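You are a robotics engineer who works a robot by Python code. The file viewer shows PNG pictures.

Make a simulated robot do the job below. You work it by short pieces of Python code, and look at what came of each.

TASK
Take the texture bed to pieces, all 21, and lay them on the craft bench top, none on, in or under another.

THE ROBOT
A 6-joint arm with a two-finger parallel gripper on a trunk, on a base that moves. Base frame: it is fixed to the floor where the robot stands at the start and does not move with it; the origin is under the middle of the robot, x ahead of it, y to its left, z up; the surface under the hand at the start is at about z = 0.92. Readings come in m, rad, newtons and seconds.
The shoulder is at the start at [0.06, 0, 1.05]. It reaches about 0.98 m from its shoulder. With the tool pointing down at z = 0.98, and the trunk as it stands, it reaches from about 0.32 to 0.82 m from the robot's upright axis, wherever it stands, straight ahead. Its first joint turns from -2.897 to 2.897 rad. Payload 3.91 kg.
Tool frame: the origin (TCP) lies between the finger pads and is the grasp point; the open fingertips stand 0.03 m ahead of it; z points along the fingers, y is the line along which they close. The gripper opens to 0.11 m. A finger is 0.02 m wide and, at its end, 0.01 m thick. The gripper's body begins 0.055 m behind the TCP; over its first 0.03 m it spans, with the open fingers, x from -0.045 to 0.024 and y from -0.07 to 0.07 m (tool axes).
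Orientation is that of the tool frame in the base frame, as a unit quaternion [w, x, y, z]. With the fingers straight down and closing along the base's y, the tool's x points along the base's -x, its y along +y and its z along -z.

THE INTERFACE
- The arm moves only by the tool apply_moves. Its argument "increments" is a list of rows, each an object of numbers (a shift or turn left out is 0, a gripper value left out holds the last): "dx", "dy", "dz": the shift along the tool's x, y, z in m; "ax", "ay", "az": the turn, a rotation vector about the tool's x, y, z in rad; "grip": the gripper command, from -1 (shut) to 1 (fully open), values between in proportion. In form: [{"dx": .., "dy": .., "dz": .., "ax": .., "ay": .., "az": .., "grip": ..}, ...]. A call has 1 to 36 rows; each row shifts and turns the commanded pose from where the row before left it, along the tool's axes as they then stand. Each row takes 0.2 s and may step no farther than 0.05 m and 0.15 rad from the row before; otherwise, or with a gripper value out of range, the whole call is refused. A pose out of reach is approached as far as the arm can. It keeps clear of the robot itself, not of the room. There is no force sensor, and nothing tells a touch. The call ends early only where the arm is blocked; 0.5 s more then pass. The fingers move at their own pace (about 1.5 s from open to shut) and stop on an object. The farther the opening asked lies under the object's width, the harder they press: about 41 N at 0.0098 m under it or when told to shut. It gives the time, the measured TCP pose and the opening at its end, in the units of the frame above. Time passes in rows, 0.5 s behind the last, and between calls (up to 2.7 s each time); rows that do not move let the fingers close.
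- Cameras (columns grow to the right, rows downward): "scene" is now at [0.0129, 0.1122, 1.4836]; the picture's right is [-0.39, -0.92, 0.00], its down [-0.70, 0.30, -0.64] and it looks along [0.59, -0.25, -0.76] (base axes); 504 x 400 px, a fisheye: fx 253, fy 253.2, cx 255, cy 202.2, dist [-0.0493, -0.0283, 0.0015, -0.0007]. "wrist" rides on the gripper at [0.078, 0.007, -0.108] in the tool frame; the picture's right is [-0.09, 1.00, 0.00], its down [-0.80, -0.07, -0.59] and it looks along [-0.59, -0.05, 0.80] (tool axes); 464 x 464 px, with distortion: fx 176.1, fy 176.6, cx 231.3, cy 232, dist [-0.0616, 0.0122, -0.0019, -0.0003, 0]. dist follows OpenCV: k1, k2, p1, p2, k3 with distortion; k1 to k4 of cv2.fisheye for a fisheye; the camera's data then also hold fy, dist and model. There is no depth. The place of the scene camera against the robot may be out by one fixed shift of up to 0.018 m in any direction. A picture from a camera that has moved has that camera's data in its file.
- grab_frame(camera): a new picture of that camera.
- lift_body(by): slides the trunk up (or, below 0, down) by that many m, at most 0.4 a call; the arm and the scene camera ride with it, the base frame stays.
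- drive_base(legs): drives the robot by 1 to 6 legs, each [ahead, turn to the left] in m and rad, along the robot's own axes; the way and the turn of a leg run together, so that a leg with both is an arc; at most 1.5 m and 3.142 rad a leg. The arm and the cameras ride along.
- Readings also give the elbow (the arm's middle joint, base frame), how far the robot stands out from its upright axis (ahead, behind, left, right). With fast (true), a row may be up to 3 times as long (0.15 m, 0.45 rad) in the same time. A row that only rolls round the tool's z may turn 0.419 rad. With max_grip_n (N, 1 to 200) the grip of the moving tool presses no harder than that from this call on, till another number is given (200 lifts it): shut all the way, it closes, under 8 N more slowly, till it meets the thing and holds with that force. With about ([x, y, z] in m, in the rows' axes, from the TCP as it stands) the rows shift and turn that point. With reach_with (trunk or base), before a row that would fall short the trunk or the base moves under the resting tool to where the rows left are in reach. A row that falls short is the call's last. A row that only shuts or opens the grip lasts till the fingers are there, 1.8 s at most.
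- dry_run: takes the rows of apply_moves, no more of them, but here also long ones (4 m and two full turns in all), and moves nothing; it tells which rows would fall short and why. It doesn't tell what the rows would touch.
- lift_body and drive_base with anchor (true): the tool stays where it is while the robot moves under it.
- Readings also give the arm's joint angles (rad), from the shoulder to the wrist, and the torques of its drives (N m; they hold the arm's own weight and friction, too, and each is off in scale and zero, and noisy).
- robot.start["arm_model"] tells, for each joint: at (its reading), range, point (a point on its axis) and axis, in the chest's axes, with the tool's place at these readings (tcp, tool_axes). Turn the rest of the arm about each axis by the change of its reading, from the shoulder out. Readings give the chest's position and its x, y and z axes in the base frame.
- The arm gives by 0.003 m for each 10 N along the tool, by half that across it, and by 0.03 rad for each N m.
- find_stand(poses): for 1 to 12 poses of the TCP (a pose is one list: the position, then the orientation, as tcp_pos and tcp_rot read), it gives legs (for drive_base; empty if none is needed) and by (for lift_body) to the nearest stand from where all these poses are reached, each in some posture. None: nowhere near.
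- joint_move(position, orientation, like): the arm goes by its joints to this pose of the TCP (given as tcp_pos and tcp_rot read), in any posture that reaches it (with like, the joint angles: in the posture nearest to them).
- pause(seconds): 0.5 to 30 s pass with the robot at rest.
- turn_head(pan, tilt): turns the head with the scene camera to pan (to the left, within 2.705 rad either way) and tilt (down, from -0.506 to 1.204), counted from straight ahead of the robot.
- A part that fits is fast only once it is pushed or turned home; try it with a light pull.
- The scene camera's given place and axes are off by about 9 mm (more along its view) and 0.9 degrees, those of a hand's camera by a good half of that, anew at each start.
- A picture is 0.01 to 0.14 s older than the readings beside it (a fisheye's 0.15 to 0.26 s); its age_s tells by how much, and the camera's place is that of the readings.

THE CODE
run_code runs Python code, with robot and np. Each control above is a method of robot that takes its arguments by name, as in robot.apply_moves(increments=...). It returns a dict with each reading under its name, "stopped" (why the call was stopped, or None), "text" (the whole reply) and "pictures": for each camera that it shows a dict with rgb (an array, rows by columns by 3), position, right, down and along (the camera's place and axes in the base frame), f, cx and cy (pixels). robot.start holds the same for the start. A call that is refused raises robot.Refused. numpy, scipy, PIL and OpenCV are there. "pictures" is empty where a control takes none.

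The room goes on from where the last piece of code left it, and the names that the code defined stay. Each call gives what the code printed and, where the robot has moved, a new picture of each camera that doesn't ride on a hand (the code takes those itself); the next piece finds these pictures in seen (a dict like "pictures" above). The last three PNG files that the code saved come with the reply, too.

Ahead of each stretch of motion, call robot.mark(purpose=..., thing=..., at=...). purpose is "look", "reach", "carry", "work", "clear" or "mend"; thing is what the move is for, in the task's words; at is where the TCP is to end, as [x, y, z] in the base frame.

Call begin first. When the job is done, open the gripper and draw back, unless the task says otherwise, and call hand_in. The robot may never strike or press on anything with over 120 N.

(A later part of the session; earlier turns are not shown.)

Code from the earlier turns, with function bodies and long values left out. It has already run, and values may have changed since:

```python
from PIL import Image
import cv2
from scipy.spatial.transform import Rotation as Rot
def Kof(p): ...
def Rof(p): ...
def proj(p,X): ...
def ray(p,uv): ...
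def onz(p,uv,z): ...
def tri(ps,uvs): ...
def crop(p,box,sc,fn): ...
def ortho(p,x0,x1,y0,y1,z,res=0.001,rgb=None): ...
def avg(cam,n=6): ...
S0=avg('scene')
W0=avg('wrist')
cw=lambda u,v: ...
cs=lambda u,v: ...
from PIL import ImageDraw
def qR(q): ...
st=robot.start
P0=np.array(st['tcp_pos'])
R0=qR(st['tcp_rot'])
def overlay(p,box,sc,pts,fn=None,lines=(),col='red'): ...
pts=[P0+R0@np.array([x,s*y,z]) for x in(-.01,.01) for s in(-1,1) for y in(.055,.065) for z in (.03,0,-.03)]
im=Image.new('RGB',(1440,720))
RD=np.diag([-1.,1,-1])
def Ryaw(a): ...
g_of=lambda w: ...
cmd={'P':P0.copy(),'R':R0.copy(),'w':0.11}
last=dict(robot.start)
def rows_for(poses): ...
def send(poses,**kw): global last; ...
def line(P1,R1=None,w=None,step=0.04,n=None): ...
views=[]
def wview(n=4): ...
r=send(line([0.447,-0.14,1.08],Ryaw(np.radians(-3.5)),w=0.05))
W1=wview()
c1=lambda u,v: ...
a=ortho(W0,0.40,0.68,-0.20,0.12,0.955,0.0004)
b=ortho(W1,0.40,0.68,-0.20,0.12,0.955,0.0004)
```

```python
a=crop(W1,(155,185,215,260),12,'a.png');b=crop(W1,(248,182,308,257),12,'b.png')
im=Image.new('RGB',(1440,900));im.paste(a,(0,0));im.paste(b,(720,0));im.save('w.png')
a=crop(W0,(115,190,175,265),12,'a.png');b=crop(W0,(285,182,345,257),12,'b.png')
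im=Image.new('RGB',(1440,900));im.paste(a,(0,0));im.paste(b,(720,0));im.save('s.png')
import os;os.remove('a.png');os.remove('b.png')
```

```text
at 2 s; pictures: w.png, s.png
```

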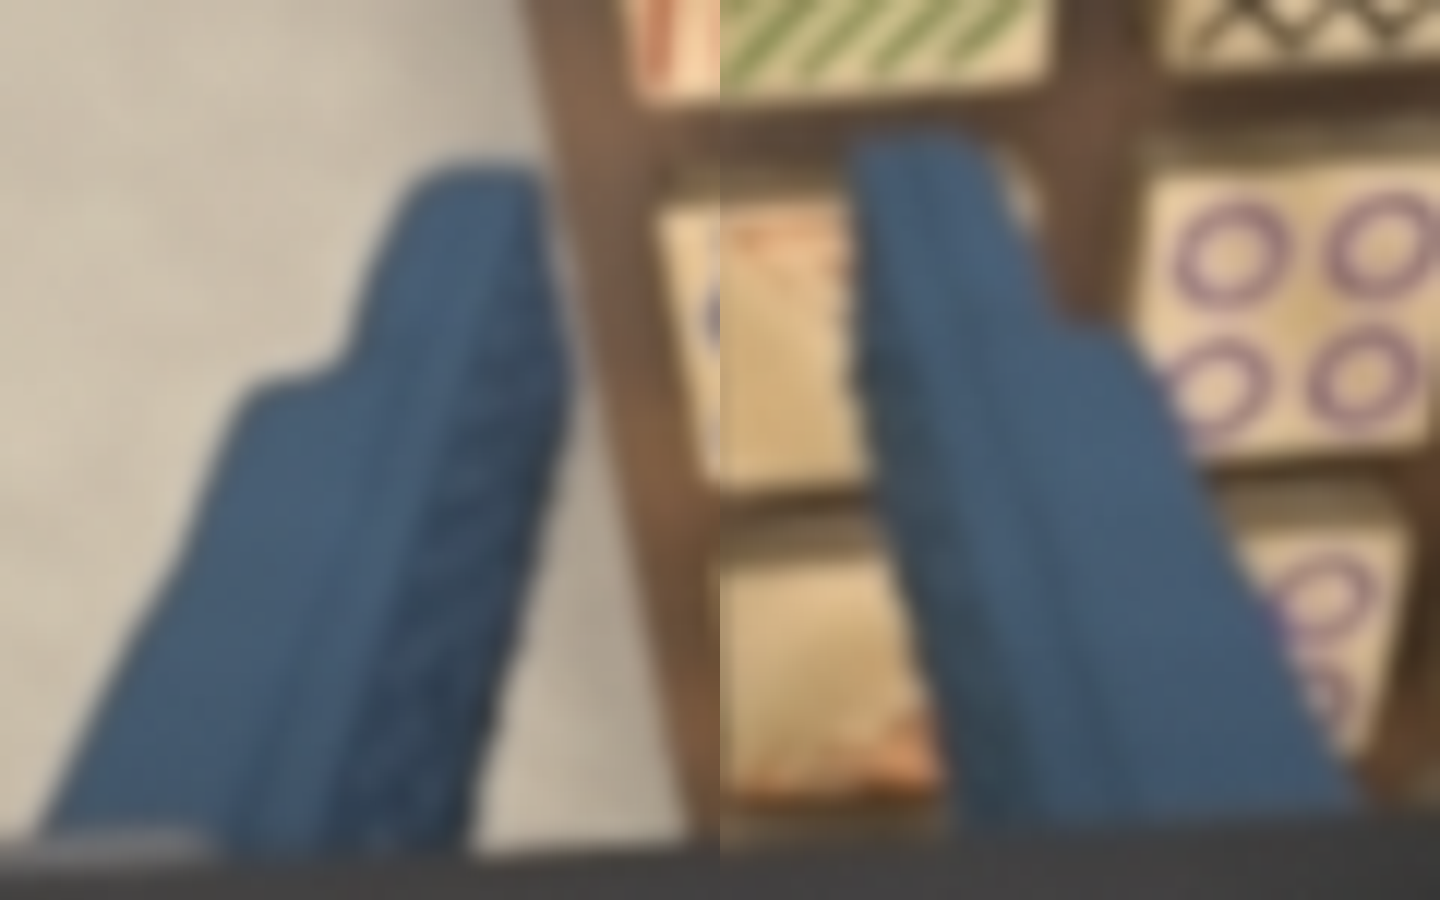

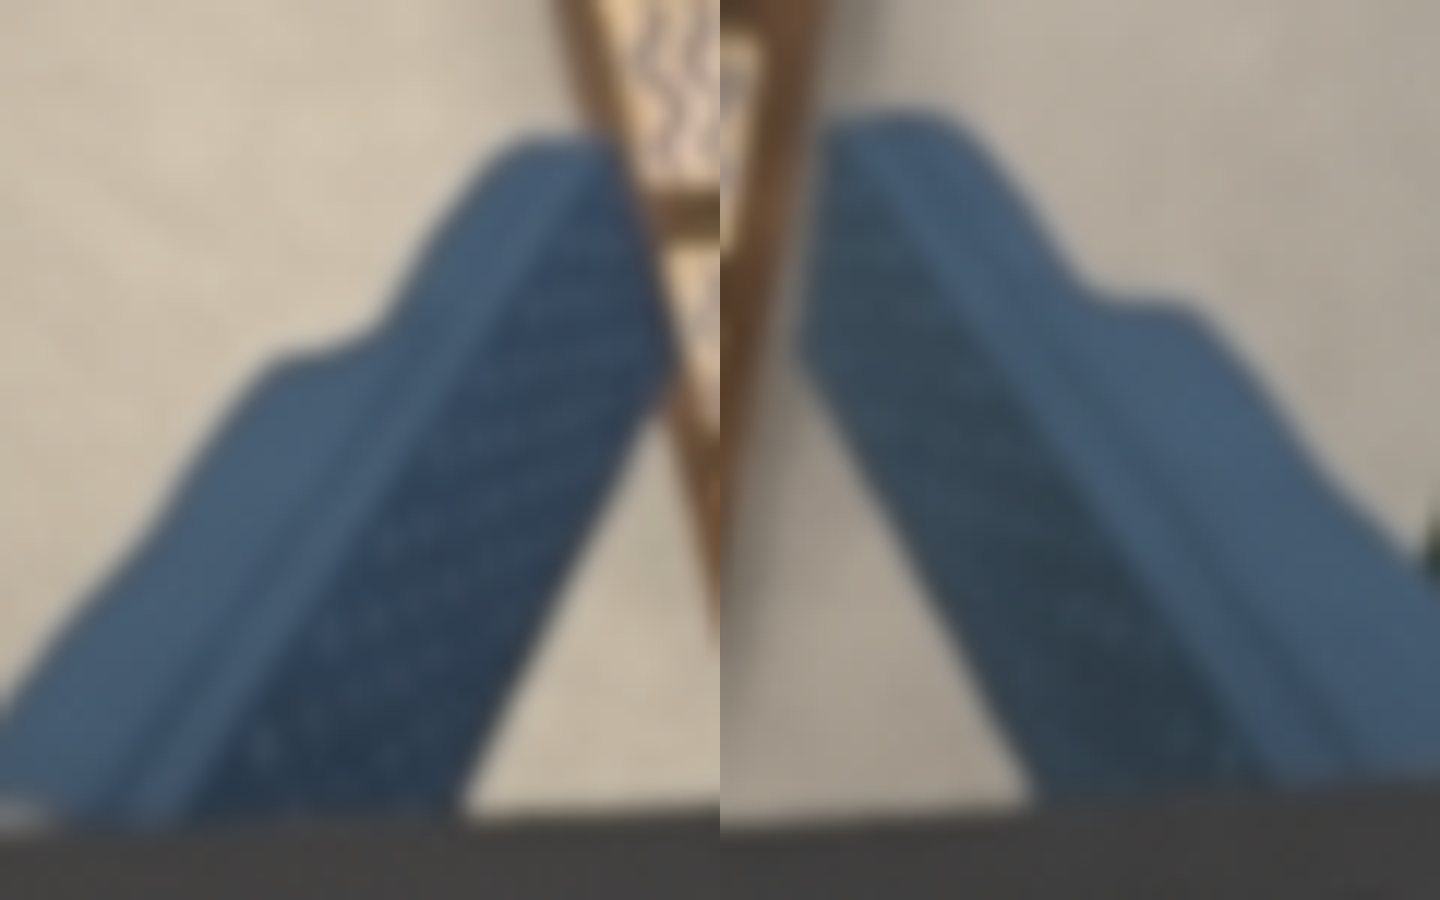

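```python
from scipy.optimize import least_squares
from scipy.ndimage import map_coordinates, gaussian_filter
RC0=np.mean([Rof(v)@v['Rt'] for v in views],0);u,_,vt=np.linalg.svd(RC0);RC0=u@vt  # tool->cam
TC0=np.array([.078,.007,-.108])
def camtool(he):
    p={k:W0[k] for k in('f','fy','cx','cy','dist','model')}
    R=Rot.from_rotvec(he[3:6]).as_matrix()@RC0
    p.update(position=TC0+he[:3],right=R[0],down=R[1],along=R[2]);return p
def camworld(he,P,R,rgb=None):
    p=camtool(he);q=dict(p);q['position']=P+R@p['position']
    for k in('right','down','along'): q[k]=R@p[k]
    q['rgb']=rgb;return q
z12=lambda o,u,v:(o[0]+u/12-.5,o[1]+v/12-.5)
FP=[((.01,-.025,.03),z12((155,185),540,165)),((-.01,-.025,.03),z12((155,185),578,385)),
    ((.01,.025,.03),z12((248,182),128,140)),((-.01,.025,.03),z12((248,182),128,365)),
    ((.01,-.055,.03),z12((115,190),612,135)),((-.01,-.055,.03),z12((115,190),675,372)),
    ((.01,.055,.03),z12((285,182),108,120)),((-.01,.055,.03),z12((285,182),77,352))]
FL=[(-.025,z12((155,185),470,850)),(.025,z12((248,182),238,810)),(-.055,z12((115,190),465,810)),(.055,z12((285,182),315,800))]
def fres(he,hw=0.01):
    c=camtool(he);X=np.array([a for a,b in FP]);X[:,0]*=hw/0.01
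    r=list((proj(c,X)-np.array([b for a,b in FP])).ravel())
    for y,uv in FL:
        L=proj(c,[[-hw,y,z] for z in np.linspace(0.03,-0.05,30)]);r.append(np.interp(uv[1],L[:,1],L[:,0])-uv[0])
    return np.array(r)
f=least_squares(lambda h:np.r_[fres(h)/0.4,h[:3]/0.004,h[3:]/0.007],np.zeros(6));print(f.x.round(4),fres(f.x).round(2));HE=f.x
# grid: centre x,y,yaw,pitch,size,ztop
G=np.array([0.5295,-0.053,np.radians(-3.5),0.0535,0.0395,0.957])
def tile_c(G,i,j):
    c,s=np.cos(G[2]),np.sin(G[2]);a=(i-1.5)*G[3];b=(j-2)*G[3]
    return np.array([G[0]+c*a-s*b,G[1]+s*a+c*b,G[5]])
def gpts(G,L):
    # L rows: i,j,u,v (u,v in half sizes)
    L=np.asarray(L,float);c,s=np.cos(G[2]),np.sin(G[2]);a=(L[:,0]-1.5)*G[3]+L[:,2]*G[4]/2;b=(L[:,1]-2)*G[3]+L[:,3]*G[4]/2
    return np.c_[G[0]+c*a-s*b,G[1]+s*a+c*b,np.full(len(L),G[5])]
def outl(G,T): return [gpts(G,[(i,j,u,v) for u,v in[(-1,-1),(-1,1),(1,1),(1,-1),(-1,-1)]]) for i,j in T]
ALL=[(i,j) for i in range(4) for j in range(5)]
MP=[(0,(0,0,-1,-1),cw(145,210)),(0,(0,0,1,1),cw(340,368)),(0,(0,4,-1,1),cw(1225,182)),(0,(3,0,1,-1),cw(305,862)),(0,(3,4,1,1),cw(1112,852)),(0,(1,2,0,0),cw(692,485)),(0,(2,2,0,0),cw(698,660)),(0,(0,2,0,0),cw(685,279)),
 (1,(0,0,-1,-1),c1(368,423)),(1,(0,0,1,1),c1(533,555)),(1,(0,2,0,0),c1(860,460)),(1,(1,2,0,0),c1(832,640)),(1,(0,4,1,-1),c1(1152,515)),(1,(2,0,1,-1),c1(438,852)),(1,(2,3,1,1),c1(1020,812))]
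def vcam(he,v,d): return camworld(he,v['P']+d[:3],Rot.from_rotvec(d[3:]).as_matrix()@v['Rt'],v['rgb'])
def res0(x):
    he,G,D=x[:6],x[6:12],x[12:].reshape(-1,6);r=[fres(he)/.4,he[:3]/.004,he[3:]/.007,(D/np.array([.001]*3+[.003]*3)).ravel()]
    for k,L,uv in MP: r.append((proj(vcam(he,views[k],D[k]),gpts(G,[L]))[0]-uv)/.5)
    return np.concatenate(r)
f=least_squares(res0,np.r_[HE,G,np.zeros(12)],x_scale=1e-3);HE,G,D=f.x[:6],f.x[6:12],f.x[12:].reshape(-1,6)
print(HE.round(4),G.round(4),np.degrees(G[2]),D.round(4),f.fun[-30:].round(1),fres(HE).round(2))
overlay(vcam(HE,W1,D[1]),(180,135,400,270),6,[],'w.png',outl(G,ALL),'cyan');overlay(vcam(HE,W0,D[0]),(140,135,310,255),8,[],'s.png',outl(G,ALL),'cyan')
```

```text
[-0.0049  0.0003  0.0002  0.0007 -0.008   0.0025] [-0.42 -0.69  0.52  0.94 -0.27 -0.23 -0.38  1.6  -0.45 -0.32  0.73 -0.6
  0.15 -1.16  0.03  0.32  0.71 -0.95  0.06  0.33]
[-0.0051  0.0004 -0.     -0.0012 -0.0068  0.0027] [ 0.5363 -0.0509 -0.062   0.053   0.0401  0.9577] -3.5508734893628895 [[-0.      0.0001 -0.0001 -0.0003  0.0001  0.0008]
 [ 0.     -0.0001  0.0001 -0.0005  0.0006 -0.0008]] [-0.6 -0.5  0.5  0.3 -0.1  0.2  0.8  0.8 -0.5 -0.1  0.1 -0.2  0.4 -0.3
 -0.2 -0.2 -0.6 -0.8  1.   0.8 -0.7  0.3  0.2  0.   1.4 -0.8  0.9  0.3
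 -2.4  0.3] [-0.39 -0.68  0.55  0.95 -0.28 -0.22 -0.37  1.62 -0.39 -0.31  0.78 -0.59
  0.14 -1.17  0.05  0.34  0.64 -0.98 -0.01  0.35]
at 2 s; pictures: w.png, s.png
```

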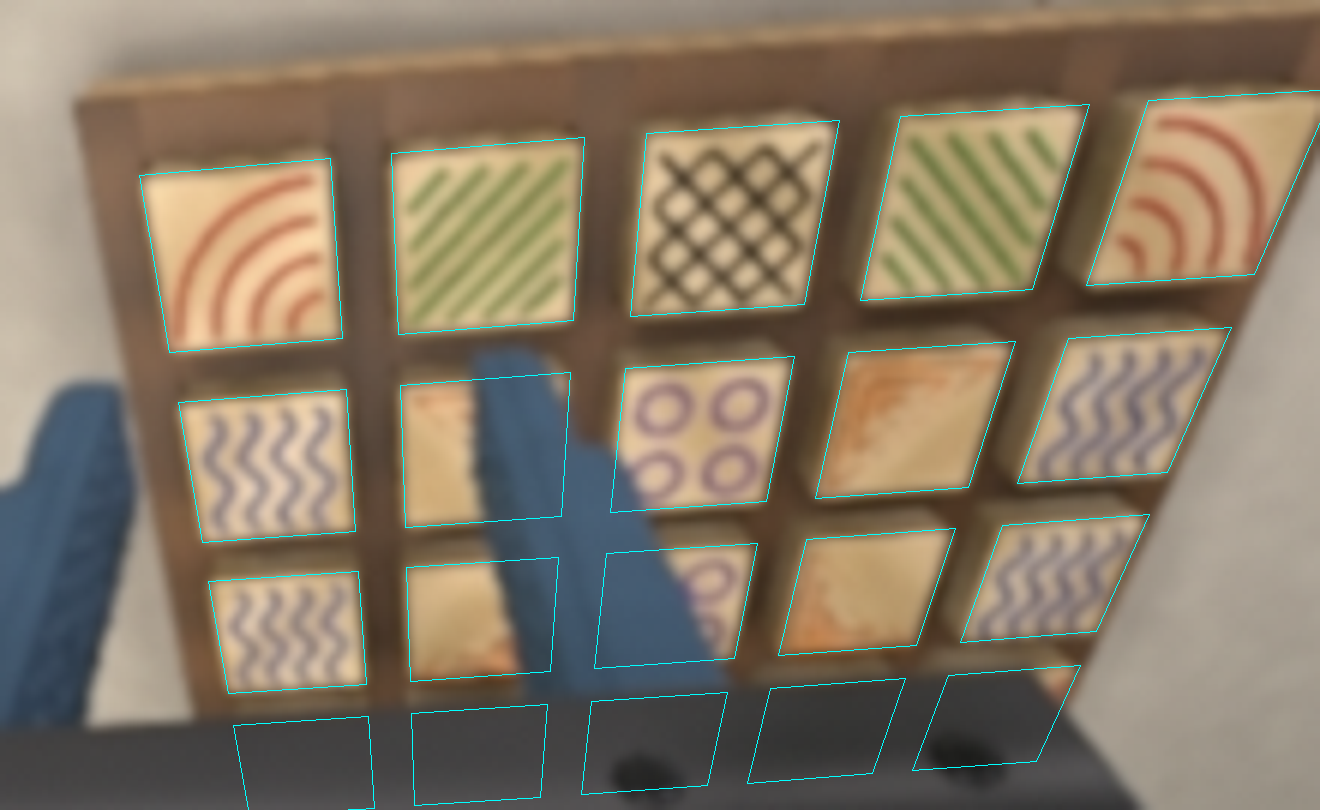

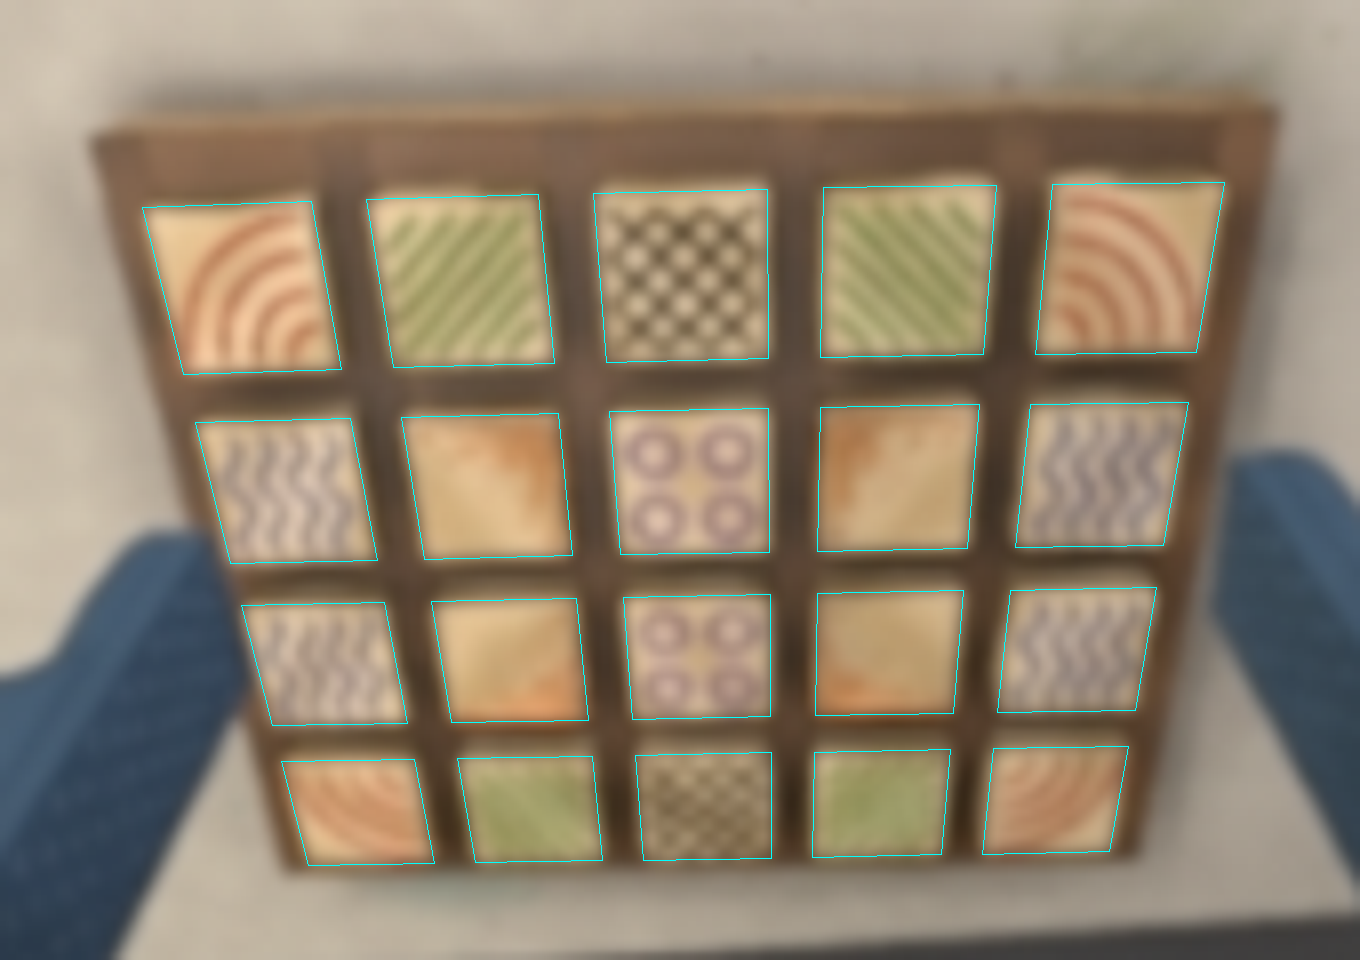

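```python
def gmask(rgb):
    im=rgb.astype(float);m=(im[...,2]>im[...,0]+4)
    v,u=np.mgrid[:464,:464];m|= v>(259-(u-130)*0.055-3)
    return cv2.dilate(m.astype(np.uint8),np.ones((5,5),np.uint8))>0
def edges(c,G,T,rng=0.003):
    im=c['rgb'].astype(float);I=0.6*im[...,0]+0.4*im[...,1];M=gmask(c['rgb']);out=[]
    h=G[4]/2;s=np.linspace(-rng,rng,41)
    for i,j in T:
        for ax,sg in((0,-1),(0,1),(1,-1),(1,1)):
            for t0 in(-.42,.42):
                ts=t0+np.linspace(-.33,.33,7);S,Tt=np.meshgrid(sg*(1+s/h),ts,indexing='ij')
                L=np.c_[np.full(S.size,i),np.full(S.size,j),(S if ax==0 else Tt).ravel(),(Tt if ax==0 else S).ravel()]
                uv=proj(c,gpts(G,L))
                if uv.min()<3 or uv.max()>460 or M[uv[:,1].round().astype(int),uv[:,0].round().astype(int)].any(): continue
                pr=map_coordinates(I,[uv[:,1],uv[:,0]],order=3).reshape(S.shape).mean(1);g=-np.gradient(pr);k=g.argmax()
                if k<2 or k>38 or pr[:k].max()-pr[k:].min()<35: continue
                kk=k+0.5*(g[k-1]-g[k+1])/(g[k-1]-2*g[k]+g[k+1]);d=np.interp(kk,np.arange(41),s)
                e=lambda dd,t:(i,j,sg*(1+dd/h),t) if ax==0 else (i,j,t,sg*(1+dd/h))
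                X=gpts(G,[e(d,t0)]);uv0=proj(c,X)[0];tg=proj(c,gpts(G,[e(d,t0+.05)]))[0]-uv0;n=np.array([tg[1],-tg[0]])/np.linalg.norm(tg)
                if n@(proj(c,gpts(G,[e(d+.001,t0)]))[0]-uv0)<0: n=-n
                side=n@(proj(c,X-[0,0,.012])[0]-uv0)
                wt=1.0 if (side<0.3 or side>4) else 0.3
                out.append((e(0,t0),uv0,n,wt,d))
    return out
for v,d in zip(views,D): v['d']=d;v['T']=list(ALL)
def BA(vs,it=2):
    global HE,G
    for _ in range(it):
        E=[edges(vcam(HE,v,v['d']),G,v['T']) for v in vs]
        A=[(np.array([e[0] for e in Ek]),np.array([e[1] for e in Ek]),np.array([e[2] for e in Ek]),np.array([e[3] for e in Ek])) for Ek in E]
        def res(x):
            he,G,bias,D=x[:6],x[6:12],x[12],x[13:].reshape(-1,6);r=[fres(he)/.5,he[:3]/.004,he[3:]/.007,[bias/.3],(D/np.array([.0008]*3+[.002]*3)).ravel()]
            for v,d,(L,uv,n,w) in zip(vs,D,A):
                e=(((proj(vcam(he,v,d),gpts(G,L))-uv)*n).sum(1)+bias)*w/.4
                r.append(np.sign(e)*np.sqrt(2*(np.sqrt(1+e*e)-1)))
            return np.concatenate(r)
        f=least_squares(res,np.r_[HE,G,0,np.concatenate([v['d'] for v in vs])],x_scale=1e-3);HE,G=f.x[:6],f.x[6:12]
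        for v,d in zip(vs,f.x[13:].reshape(-1,6)): v['d']=d
    print('HE',HE.round(4),'G',G.round(4),np.degrees(G[2]).round(2),'bias',f.x[12].round(2),'n',[len(e) for e in E],'rms',np.sqrt(np.mean(f.fun**2)).round(2))
    for v in vs: print((v['d']*1e3).round(1))
BA(views)
print(fres(HE).round(1))
for e in edges(vcam(HE,W1,W1['d']),G,[(0,0),(0,1),(0,2),(1,0)]): print(np.round(e[0],2),e[3],round(e[4]*1e3,2))
print(tile_c(G,0,1))
```

```text
HE [-0.0046  0.0006  0.0005  0.0038 -0.0057  0.0023] G [ 0.5386 -0.0511 -0.0642  0.0533  0.0389  0.9561] -3.68 bias 0.43 n [152, 92] rms 0.47
[-0.   0.2 -0.2  0.1 -0.9  0.2]
[ 0.  -0.2  0.2 -0.4  0.5 -0.2]
[-0.4 -0.7  0.5  0.9 -0.2 -0.2 -0.3  1.6 -0.5 -0.3  0.8 -0.6  0.2 -1.2
  0.1  0.3  0.7 -1.1  0.1  0.2]
[ 0.    0.   -1.   -0.42] 0.3 0.26
[ 0.    0.   -1.    0.42] 0.3 0.39
[ 0.    0.    1.   -0.42] 1.0 0.39
[0.   0.   1.   0.42] 1.0 0.38
[ 0.    0.   -0.42 -1.  ] 1.0 0.26
[ 0.    0.    0.42 -1.  ] 1.0 0.41
[ 0.    0.   -0.42  1.  ] 1.0 0.49
[0.   0.   0.42 1.  ] 1.0 0.39
[ 0.    1.   -1.   -0.42] 0.3 0.3
[ 0.    1.   -1.    0.42] 0.3 0.49
[ 0.    1.    1.   -0.42] 1.0 0.67
[ 0.    1.   -0.42 -1.  ] 0.3 0.85
[ 0.    1.    0.42 -1.  ] 0.3 0.62
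[ 0.    1.   -0.42  1.  ] 1.0 0.37
[0.   1.   0.42 1.  ] 1.0 0.5
[ 0.    2.   -1.   -0.42] 0.3 0.37
[ 0.    2.   -1.    0.42] 0.3 0.6
[ 0.    2.    1.   -0.42] 1.0 0.7
[0.   2.   1.   0.42] 1.0 0.74
[ 0.    2.   -0.42 -1.  ] 0.3 0.64
[ 0.    2.    0.42 -1.  ] 0.3 0.51
[ 0.    2.   -0.42  1.  ] 1.0 0.58
[0.   2.   0.42 1.  ] 1.0 0.54
[ 1.    0.   -1.   -0.42] 0.3 0.55
[ 1.    0.   -1.    0.42] 0.3 0.61
[ 1.    0.    1.   -0.42] 1.0 0.81
[1.   0.   1.   0.42] 1.0 0.64
[ 1.    0.   -0.42 -1.  ] 1.0 0.42
[ 1.    0.    0.42 -1.  ] 1.0 0.33
[ 1.    0.   -0.42  1.  ] 1.0 0.46
[1.   0.   0.42 1.  ] 1.0 0.53
[ 0.45539911 -0.09915623  0.95608136]
at 2 s; pictures: none, as the robot has not moved
```

```python
c=tile_c(G,0,1);RG=Ryaw(G[2])
robot.mark(purpose='reach',thing='texture bed tile, near row, second column',at=[float(c[0]),float(c[1]),0.977])
r=send(line([c[0],c[1],1.000],RG,w=0.0433,step=0.035))
W2=wview();W2['d']=np.zeros(6);W2['T']=list(ALL)
print(W2['position']-W2['Rt']@TC0-cmd['P'])
BA(views,3)
def rel(v,i,j):
    P=v['P']+v['d'][:3];R=Rot.from_rotvec(v['d'][3:]).as_matrix()@v['Rt']
    return R.T@(tile_c(G,i,j)-P)
print(rel(W2,0,1))
overlay(vcam(HE,W2,W2['d']),(130,120,340,270),6,[],'w.png',outl(G,ALL),'cyan')
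```

```text
t 2.9 tcp [0.4522, -0.0969, 0.9986] err mm [-3.2  2.3 -1.4] deg [ 0.11 -0.    0.24] w 0.0435 
[-0.00285253  0.00160886 -0.00181845]
HE [-0.0047  0.0007  0.0004  0.0028 -0.0053  0.0025] G [ 0.5391 -0.0509 -0.0642  0.0535  0.0391  0.9547] -3.68 bias 0.43 n [153, 92, 39] rms 0.45
[-0.1  0.5 -0.2  0.5 -1.   0.2]
[-0.  -0.3 -0.1 -0.5  0.4 -0.2]
[ 0.1 -0.2  0.3 -0.4  0.4 -0. ]
[-0.00340168 -0.00196758  0.04420062]
at 3 s; pictures: scene, w.png
```

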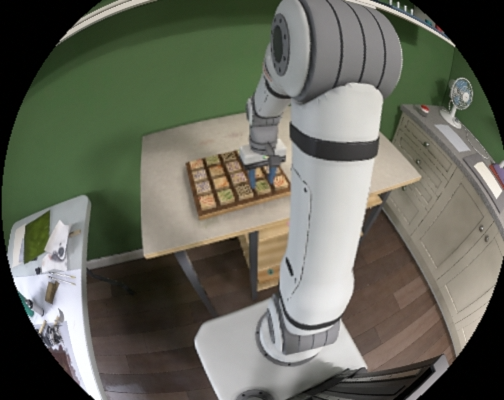

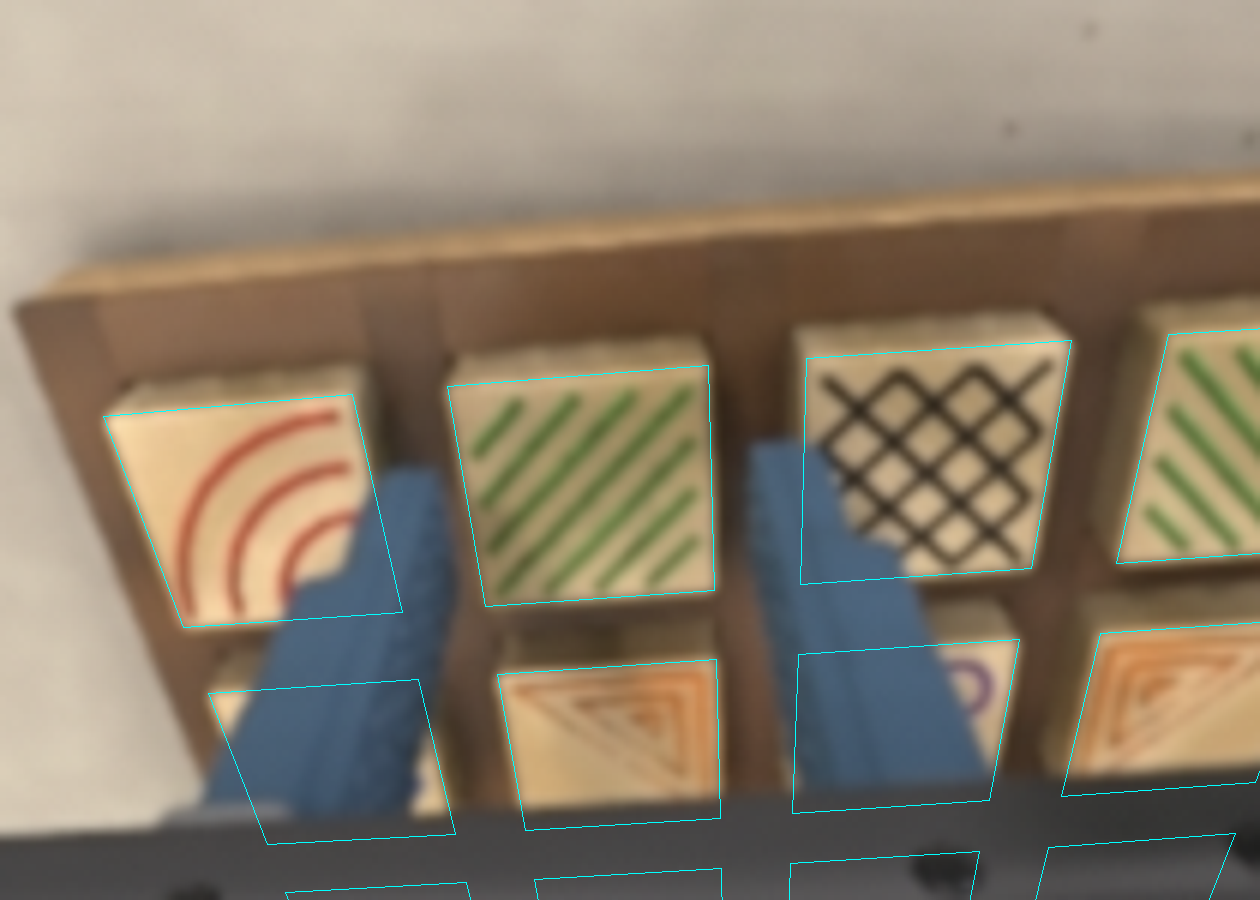

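```python
C=[vcam(HE,v,v['d']) for v in views]
c2=lambda u,v:(130+u/6-.5,120+v/6-.5)
print('board corner',tri(C,[cw(92,143),c1(313,360),c2(14,308)]))
print('speck1',tri(C,[cw(1008,80),c1(1119,273),c2(0,0)][:2]) )
print('speck2',tri(C,[cw(762,60),c1(904,262),c2(1010,129)]))
print('speck3',tri(C[1:],[c1(951,203),c2(1089,30)]))
print('speck4',tri(C[1:],[c1(1050,271),c2(1250,138)]))
print('frame joint',tri(C[1:],[c1(728,327),c2(706,240)]))
Ls=[]
for j in range(4):
    for dz in(0.01,0.015):
        Ls.append(gpts(G,[(0,j,-1,-1),(0,j,-1,1)])-[0,0,dz])
overlay(C[2],(130,140,350,220),7,[],'w.png',Ls,'cyan')
overlay(C[1],(270,135,410,235),9,[],'s.png',[gpts(G,[(i,j,-1,-1),(i,j,1,-1)])-[0,0,dz] for i in(0,1) for j in(3,4) for dz in(0,.01,.015)],'cyan')
```

```text
board corner (array([ 0.41628831, -0.18363532,  0.94359675]), [np.float64(0.0009356498786540677), np.float64(0.0005672208639816112), np.float64(0.0003780124020323313)])
speck1 (array([0.42799927, 0.03712805, 0.91766239]), [np.float64(0.00013801516735280985), np.float64(0.0001380151673526664)])
speck2 (array([ 0.41852803, -0.02344281,  0.91643943]), [np.float64(0.00017756417226966688), np.float64(0.00020633490041469145), np.float64(0.00016311286776448056)])
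speck3 (array([ 0.40591164, -0.01065007,  0.91317001]), [np.float64(2.1793120320274123e-05), np.float64(2.1793120320226895e-05)])
speck4 (array([0.42810455, 0.02467631, 0.90317304]), [np.float64(0.0004577647212437898), np.float64(0.0004577647212437413)])
frame joint (array([ 0.42423892, -0.07612327,  0.93716762]), [np.float64(0.00027184024055413084), np.float64(0.00027184024055403077)])
at 3 s; pictures: w.png, s.png
```

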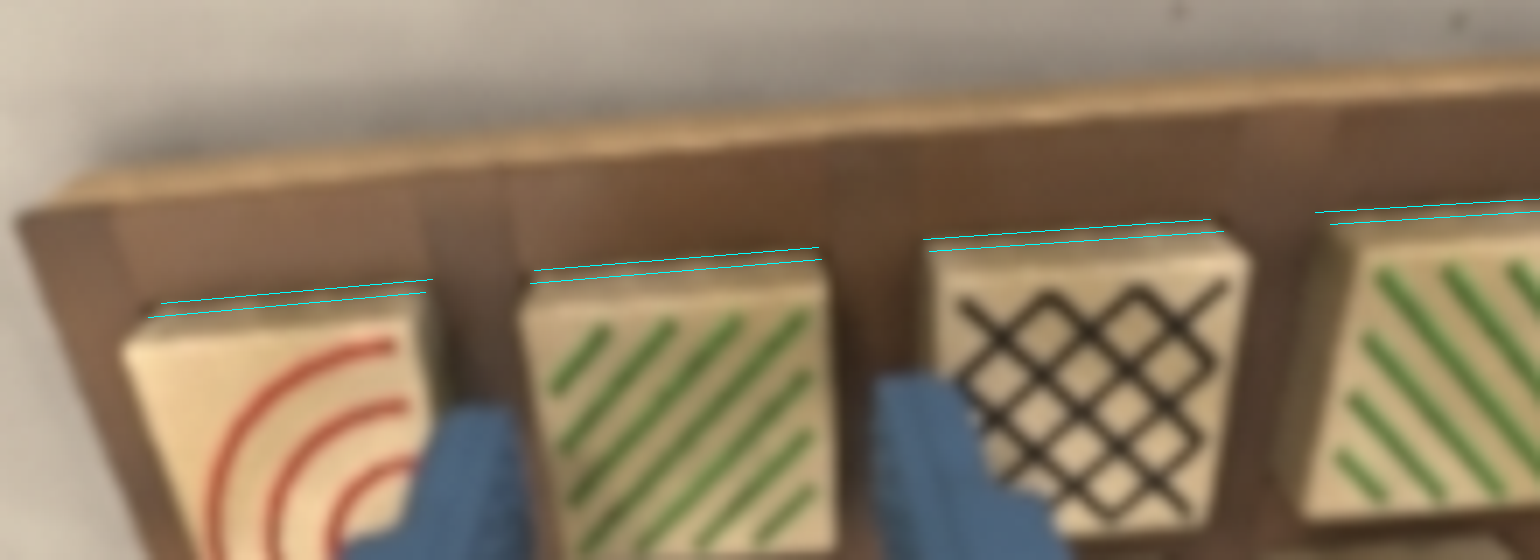

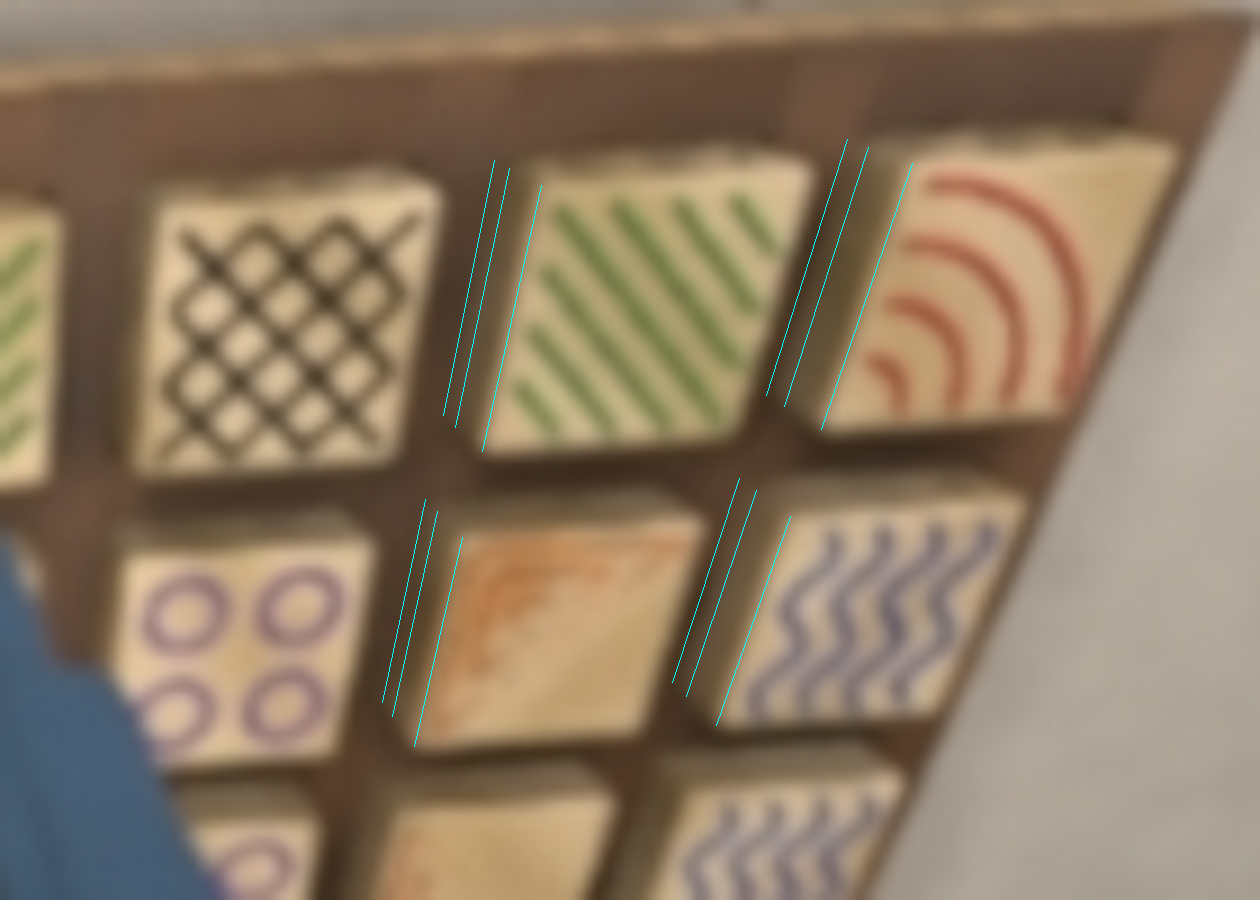

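```python
LEFT=list(ALL)
def locate(T=None,n=3):
    v=wview(n);v['T']=list(LEFT if T is None else T);d=np.zeros(6)
    for it in range(3):
        E=edges(vcam(HE,v,d),G,v['T'])
        if len(E)<4: break
        L,uv,nn,w=[np.array([e[k] for e in E]) for k in range(4)]
        def res(d):
            e=(((proj(vcam(HE,v,d),gpts(G,L))-uv)*nn).sum(1)+0.43)*w/.4
            return np.r_[np.sign(e)*np.sqrt(2*(np.sqrt(1+e*e)-1)),d/np.array([.001]*3+[.002]*3)]
        f=least_squares(res,d,x_scale=1e-3);d=f.x
    v['d']=d;v['n']=len(E);v['Pv']=v['P']+d[:3];v['Rv']=Rot.from_rotvec(d[3:]).as_matrix()@v['Rt']
    print(' locate n',len(E),'d',(d*1e3).round(1),'rms',np.sqrt(np.mean(f.fun**2)).round(2) if len(E)>=4 else None)
    return v
cmd['P']=W2['P']+W2['d'][:3]
c=tile_c(G,0,1)
r=send(line([c[0],c[1],0.990],RG,n=2))
v=locate();print(rel(v,0,1), v['position']-v['Rt']@TC0-cmd['P']);print(r['text'])
overlay(vcam(HE,v,v['d']),(160,160,300,260),9,[],'w.png',outl(G,ALL),'cyan')
```

```text
t 3.8 tcp [0.4575, -0.101, 0.99] err mm [ 1.9 -1.8  0. ] deg [ 0.23 -0.01  0.24] w 0.0435 
 locate n 38 d [ 0.3  0.7  1.  -0.2  0.4  0.4] rms 0.4
[0.00230833 0.00082447 0.03630532] [ 0.00158806 -0.00146876  0.00066354]
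clock: 3.8
tcp_pos: [0.4575, -0.101, 0.99]
tcp_rot: [0.0, 0.03, 1.0, 0.002]
grip_width: 0.0435
joint angles: [0.25, 0.22, 0.0, 2.145, 0.003, 0.78, -0.192]
joint torques: [-0.15, -17.5, -0.11, -7.09, 0.04, -0.29, -0.02]
elbow: [0.1795, -0.0304, 1.4332]
joints allow a turn about the tool's z of: [3.142, -2.793]
trunk travel left (down, up): [-0.475, 0.135]
robot x, y, heading: [-0.0021, 0.0003, -0.0]
stands out: [0.512, 0.26, 0.263, 0.263]
chest position: [0.001, -0.0002, 1.0498]
chest axes: [[1.0, 0.0, -0.0001], [0.0, 1.0, 0.0], [0.0001, 0.0, 1.0]]
head pan, tilt: [-0.401, 0.871]
at 4 s; pictures: scene, w.png
```

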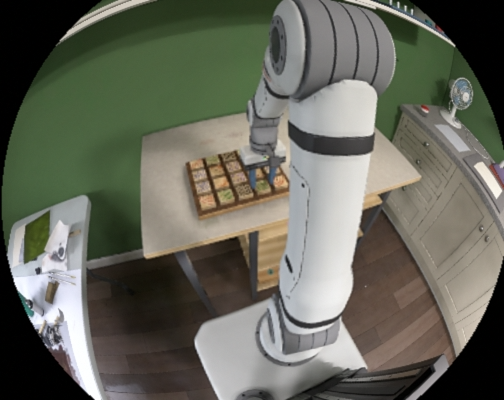

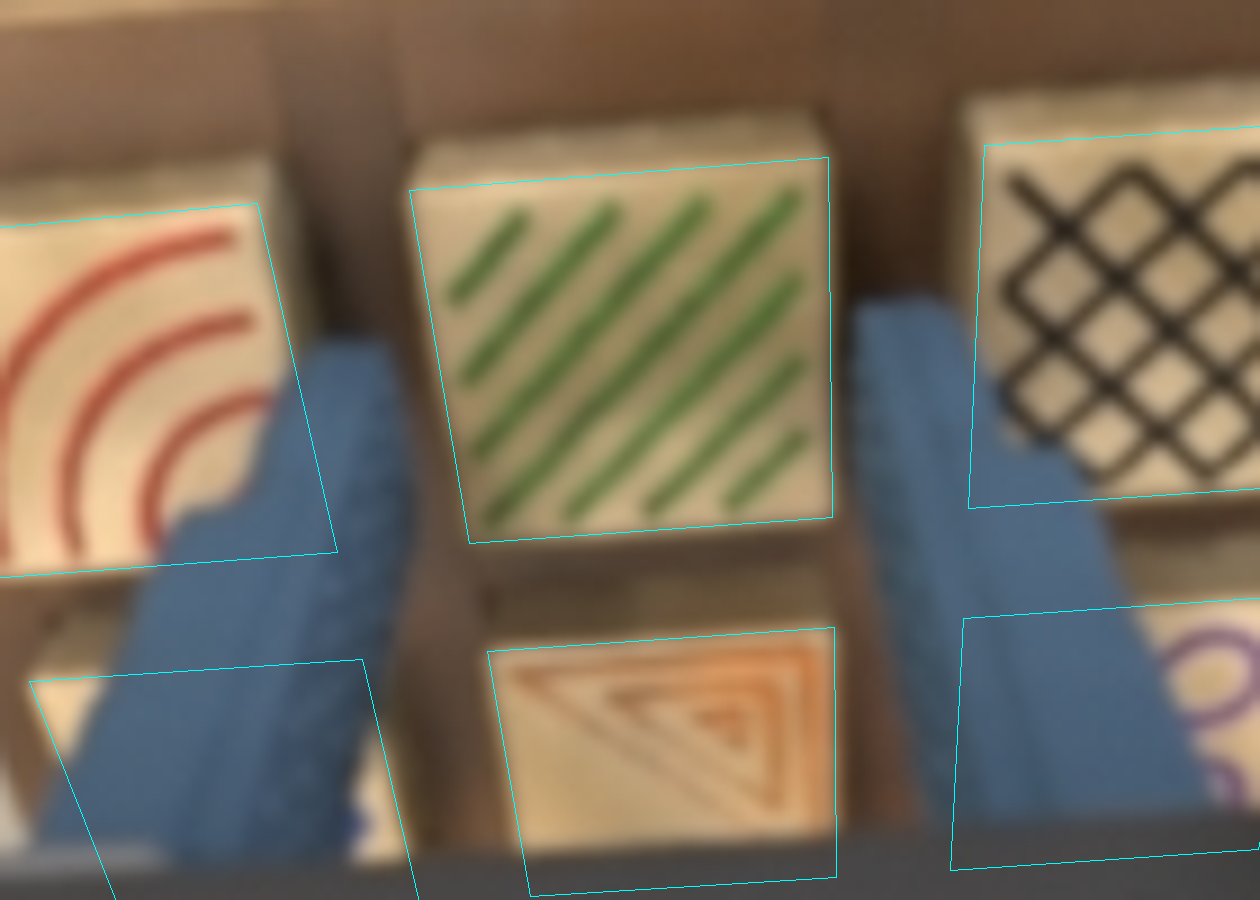

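```python
cmd['P']=np.array([0.4588,-0.1014,0.991])
Pg=cmd['P']+np.array([-0.0017,0.0008,-0.0155])
r=send(line(Pg,n=2));print(r['joint torques'])
v=locate();print(rel(v,0,1))
a=overlay(vcam(HE,v,v['d']),(130,130,340,260),5,[],None,outl(G,ALL),'cyan')
if rel(v,0,1)[2]<0.0235 and not r['stopped']:
    robot.mark(purpose='work',thing='texture bed tile: pull it out of its pocket',at=[float(Pg[0]),float(Pg[1]),float(Pg[2]+0.008)])
    r=send([(Pg,RG,0.030)]+[(Pg+[0,0,z],RG,None) for z in(0.003,0.008)]);print(r['joint torques'])
    v=locate([t for t in ALL if t!=(0,1)]);print(rel(v,0,1))
    b=overlay(vcam(HE,v,v['d']),(130,130,340,260),5,[],None,outl(G,ALL),'cyan')
    im=Image.new('RGB',(1050,1300));im.paste(a,(0,0));im.paste(b,(0,650));im.save('w.png')
else: a.save('w.png')
```

```text
t 4.4 tcp [0.4552, -0.0997, 0.9759] err mm [-1.9  0.9  0.4] deg [ 0.11 -0.    0.24] w 0.0435 
[-0.34, -17.23, 0.07, -6.59, 0.05, -0.3, -0.06]
 locate n 31 d [ 0.2  1.   0.7 -0.2  0.5  0.4] rms 0.33
[-0.00022992 -0.00050624  0.02188655]
t 5.8 tcp [0.4553, -0.0993, 0.9821] err mm [-1.8  1.3 -1.4] deg [ 0.11 -0.    0.24] w 0.0392 
[-0.1, -17.09, -0.1, -7.47, 0.07, -0.17, -0.05]
 locate n 28 d [-0.1  0.6  1.3 -0.2  0.5 -0.3] rms 0.41
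[-0.00044655 -0.00048161  0.02866681]
at 6 s; pictures: scene, w.png
```

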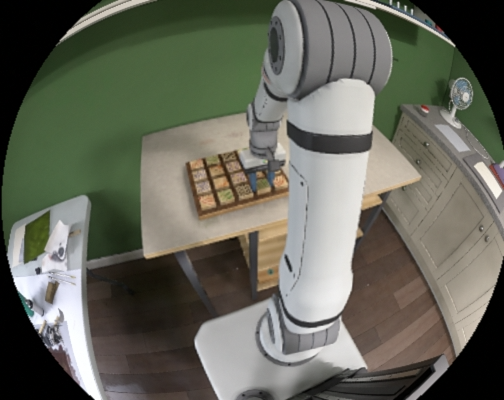

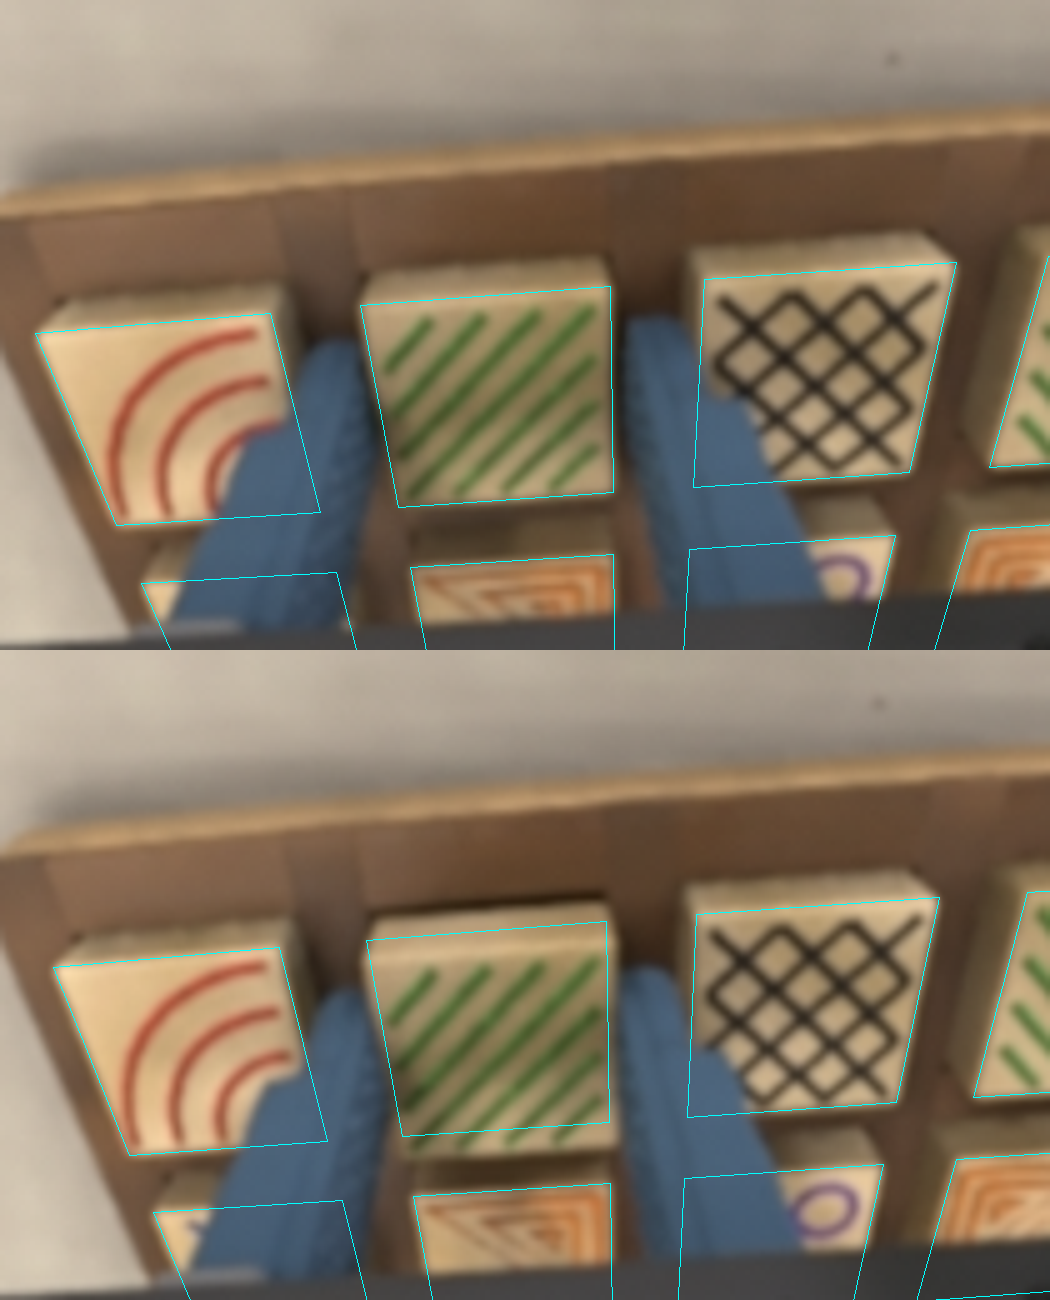

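```python
LEFT.remove((0,1))
def bpos(a,b,z):
    c,s=np.cos(G[2]),np.sin(G[2]);return np.array([G[0]+c*a-s*b,G[1]+s*a+c*b,z])
COLB={0:-0.335,1:-0.265,2:-0.195,3:0.187,4:0.255}
def spot(i,j,z=0): return bpos((i-1.5)*0.062,COLB[j],z)
print([spot(i,j).round(3) for i in(0,3) for j in range(5)])
robot.mark(purpose='carry',thing='texture bed tile, near row, second column',at=spot(0,1,0.96).tolist())
r=send(line(Pg+[0,0,0.05],n=3))
v=locate()
overlay(vcam(HE,v,v['d']),(150,130,320,260),7,[],'w.png')
S=avg('scene',4);crop(S,(235,150,300,205),16,'s.png')
```

```text
[array([ 0.425, -0.379,  0.   ]), array([ 0.429, -0.309,  0.   ]), array([ 0.434, -0.24 ,  0.   ]), array([0.458, 0.142, 0.   ]), array([0.463, 0.21 , 0.   ]), array([ 0.61 , -0.391,  0.   ]), array([ 0.615, -0.321,  0.   ]), array([ 0.619, -0.251,  0.   ]), array([0.644, 0.13 , 0.   ]), array([0.648, 0.198, 0.   ])]
t 6.8 tcp [0.4556, -0.0996, 1.0252] err mm [-1.5  1.  -0.3] deg [ 0.11 -0.    0.24] w 0.0392 
 locate n 50 d [ 0.   1.4  0.8 -0.6 -0.1  0.7] rms 0.32
at 7 s; pictures: scene, w.png, s.png
```

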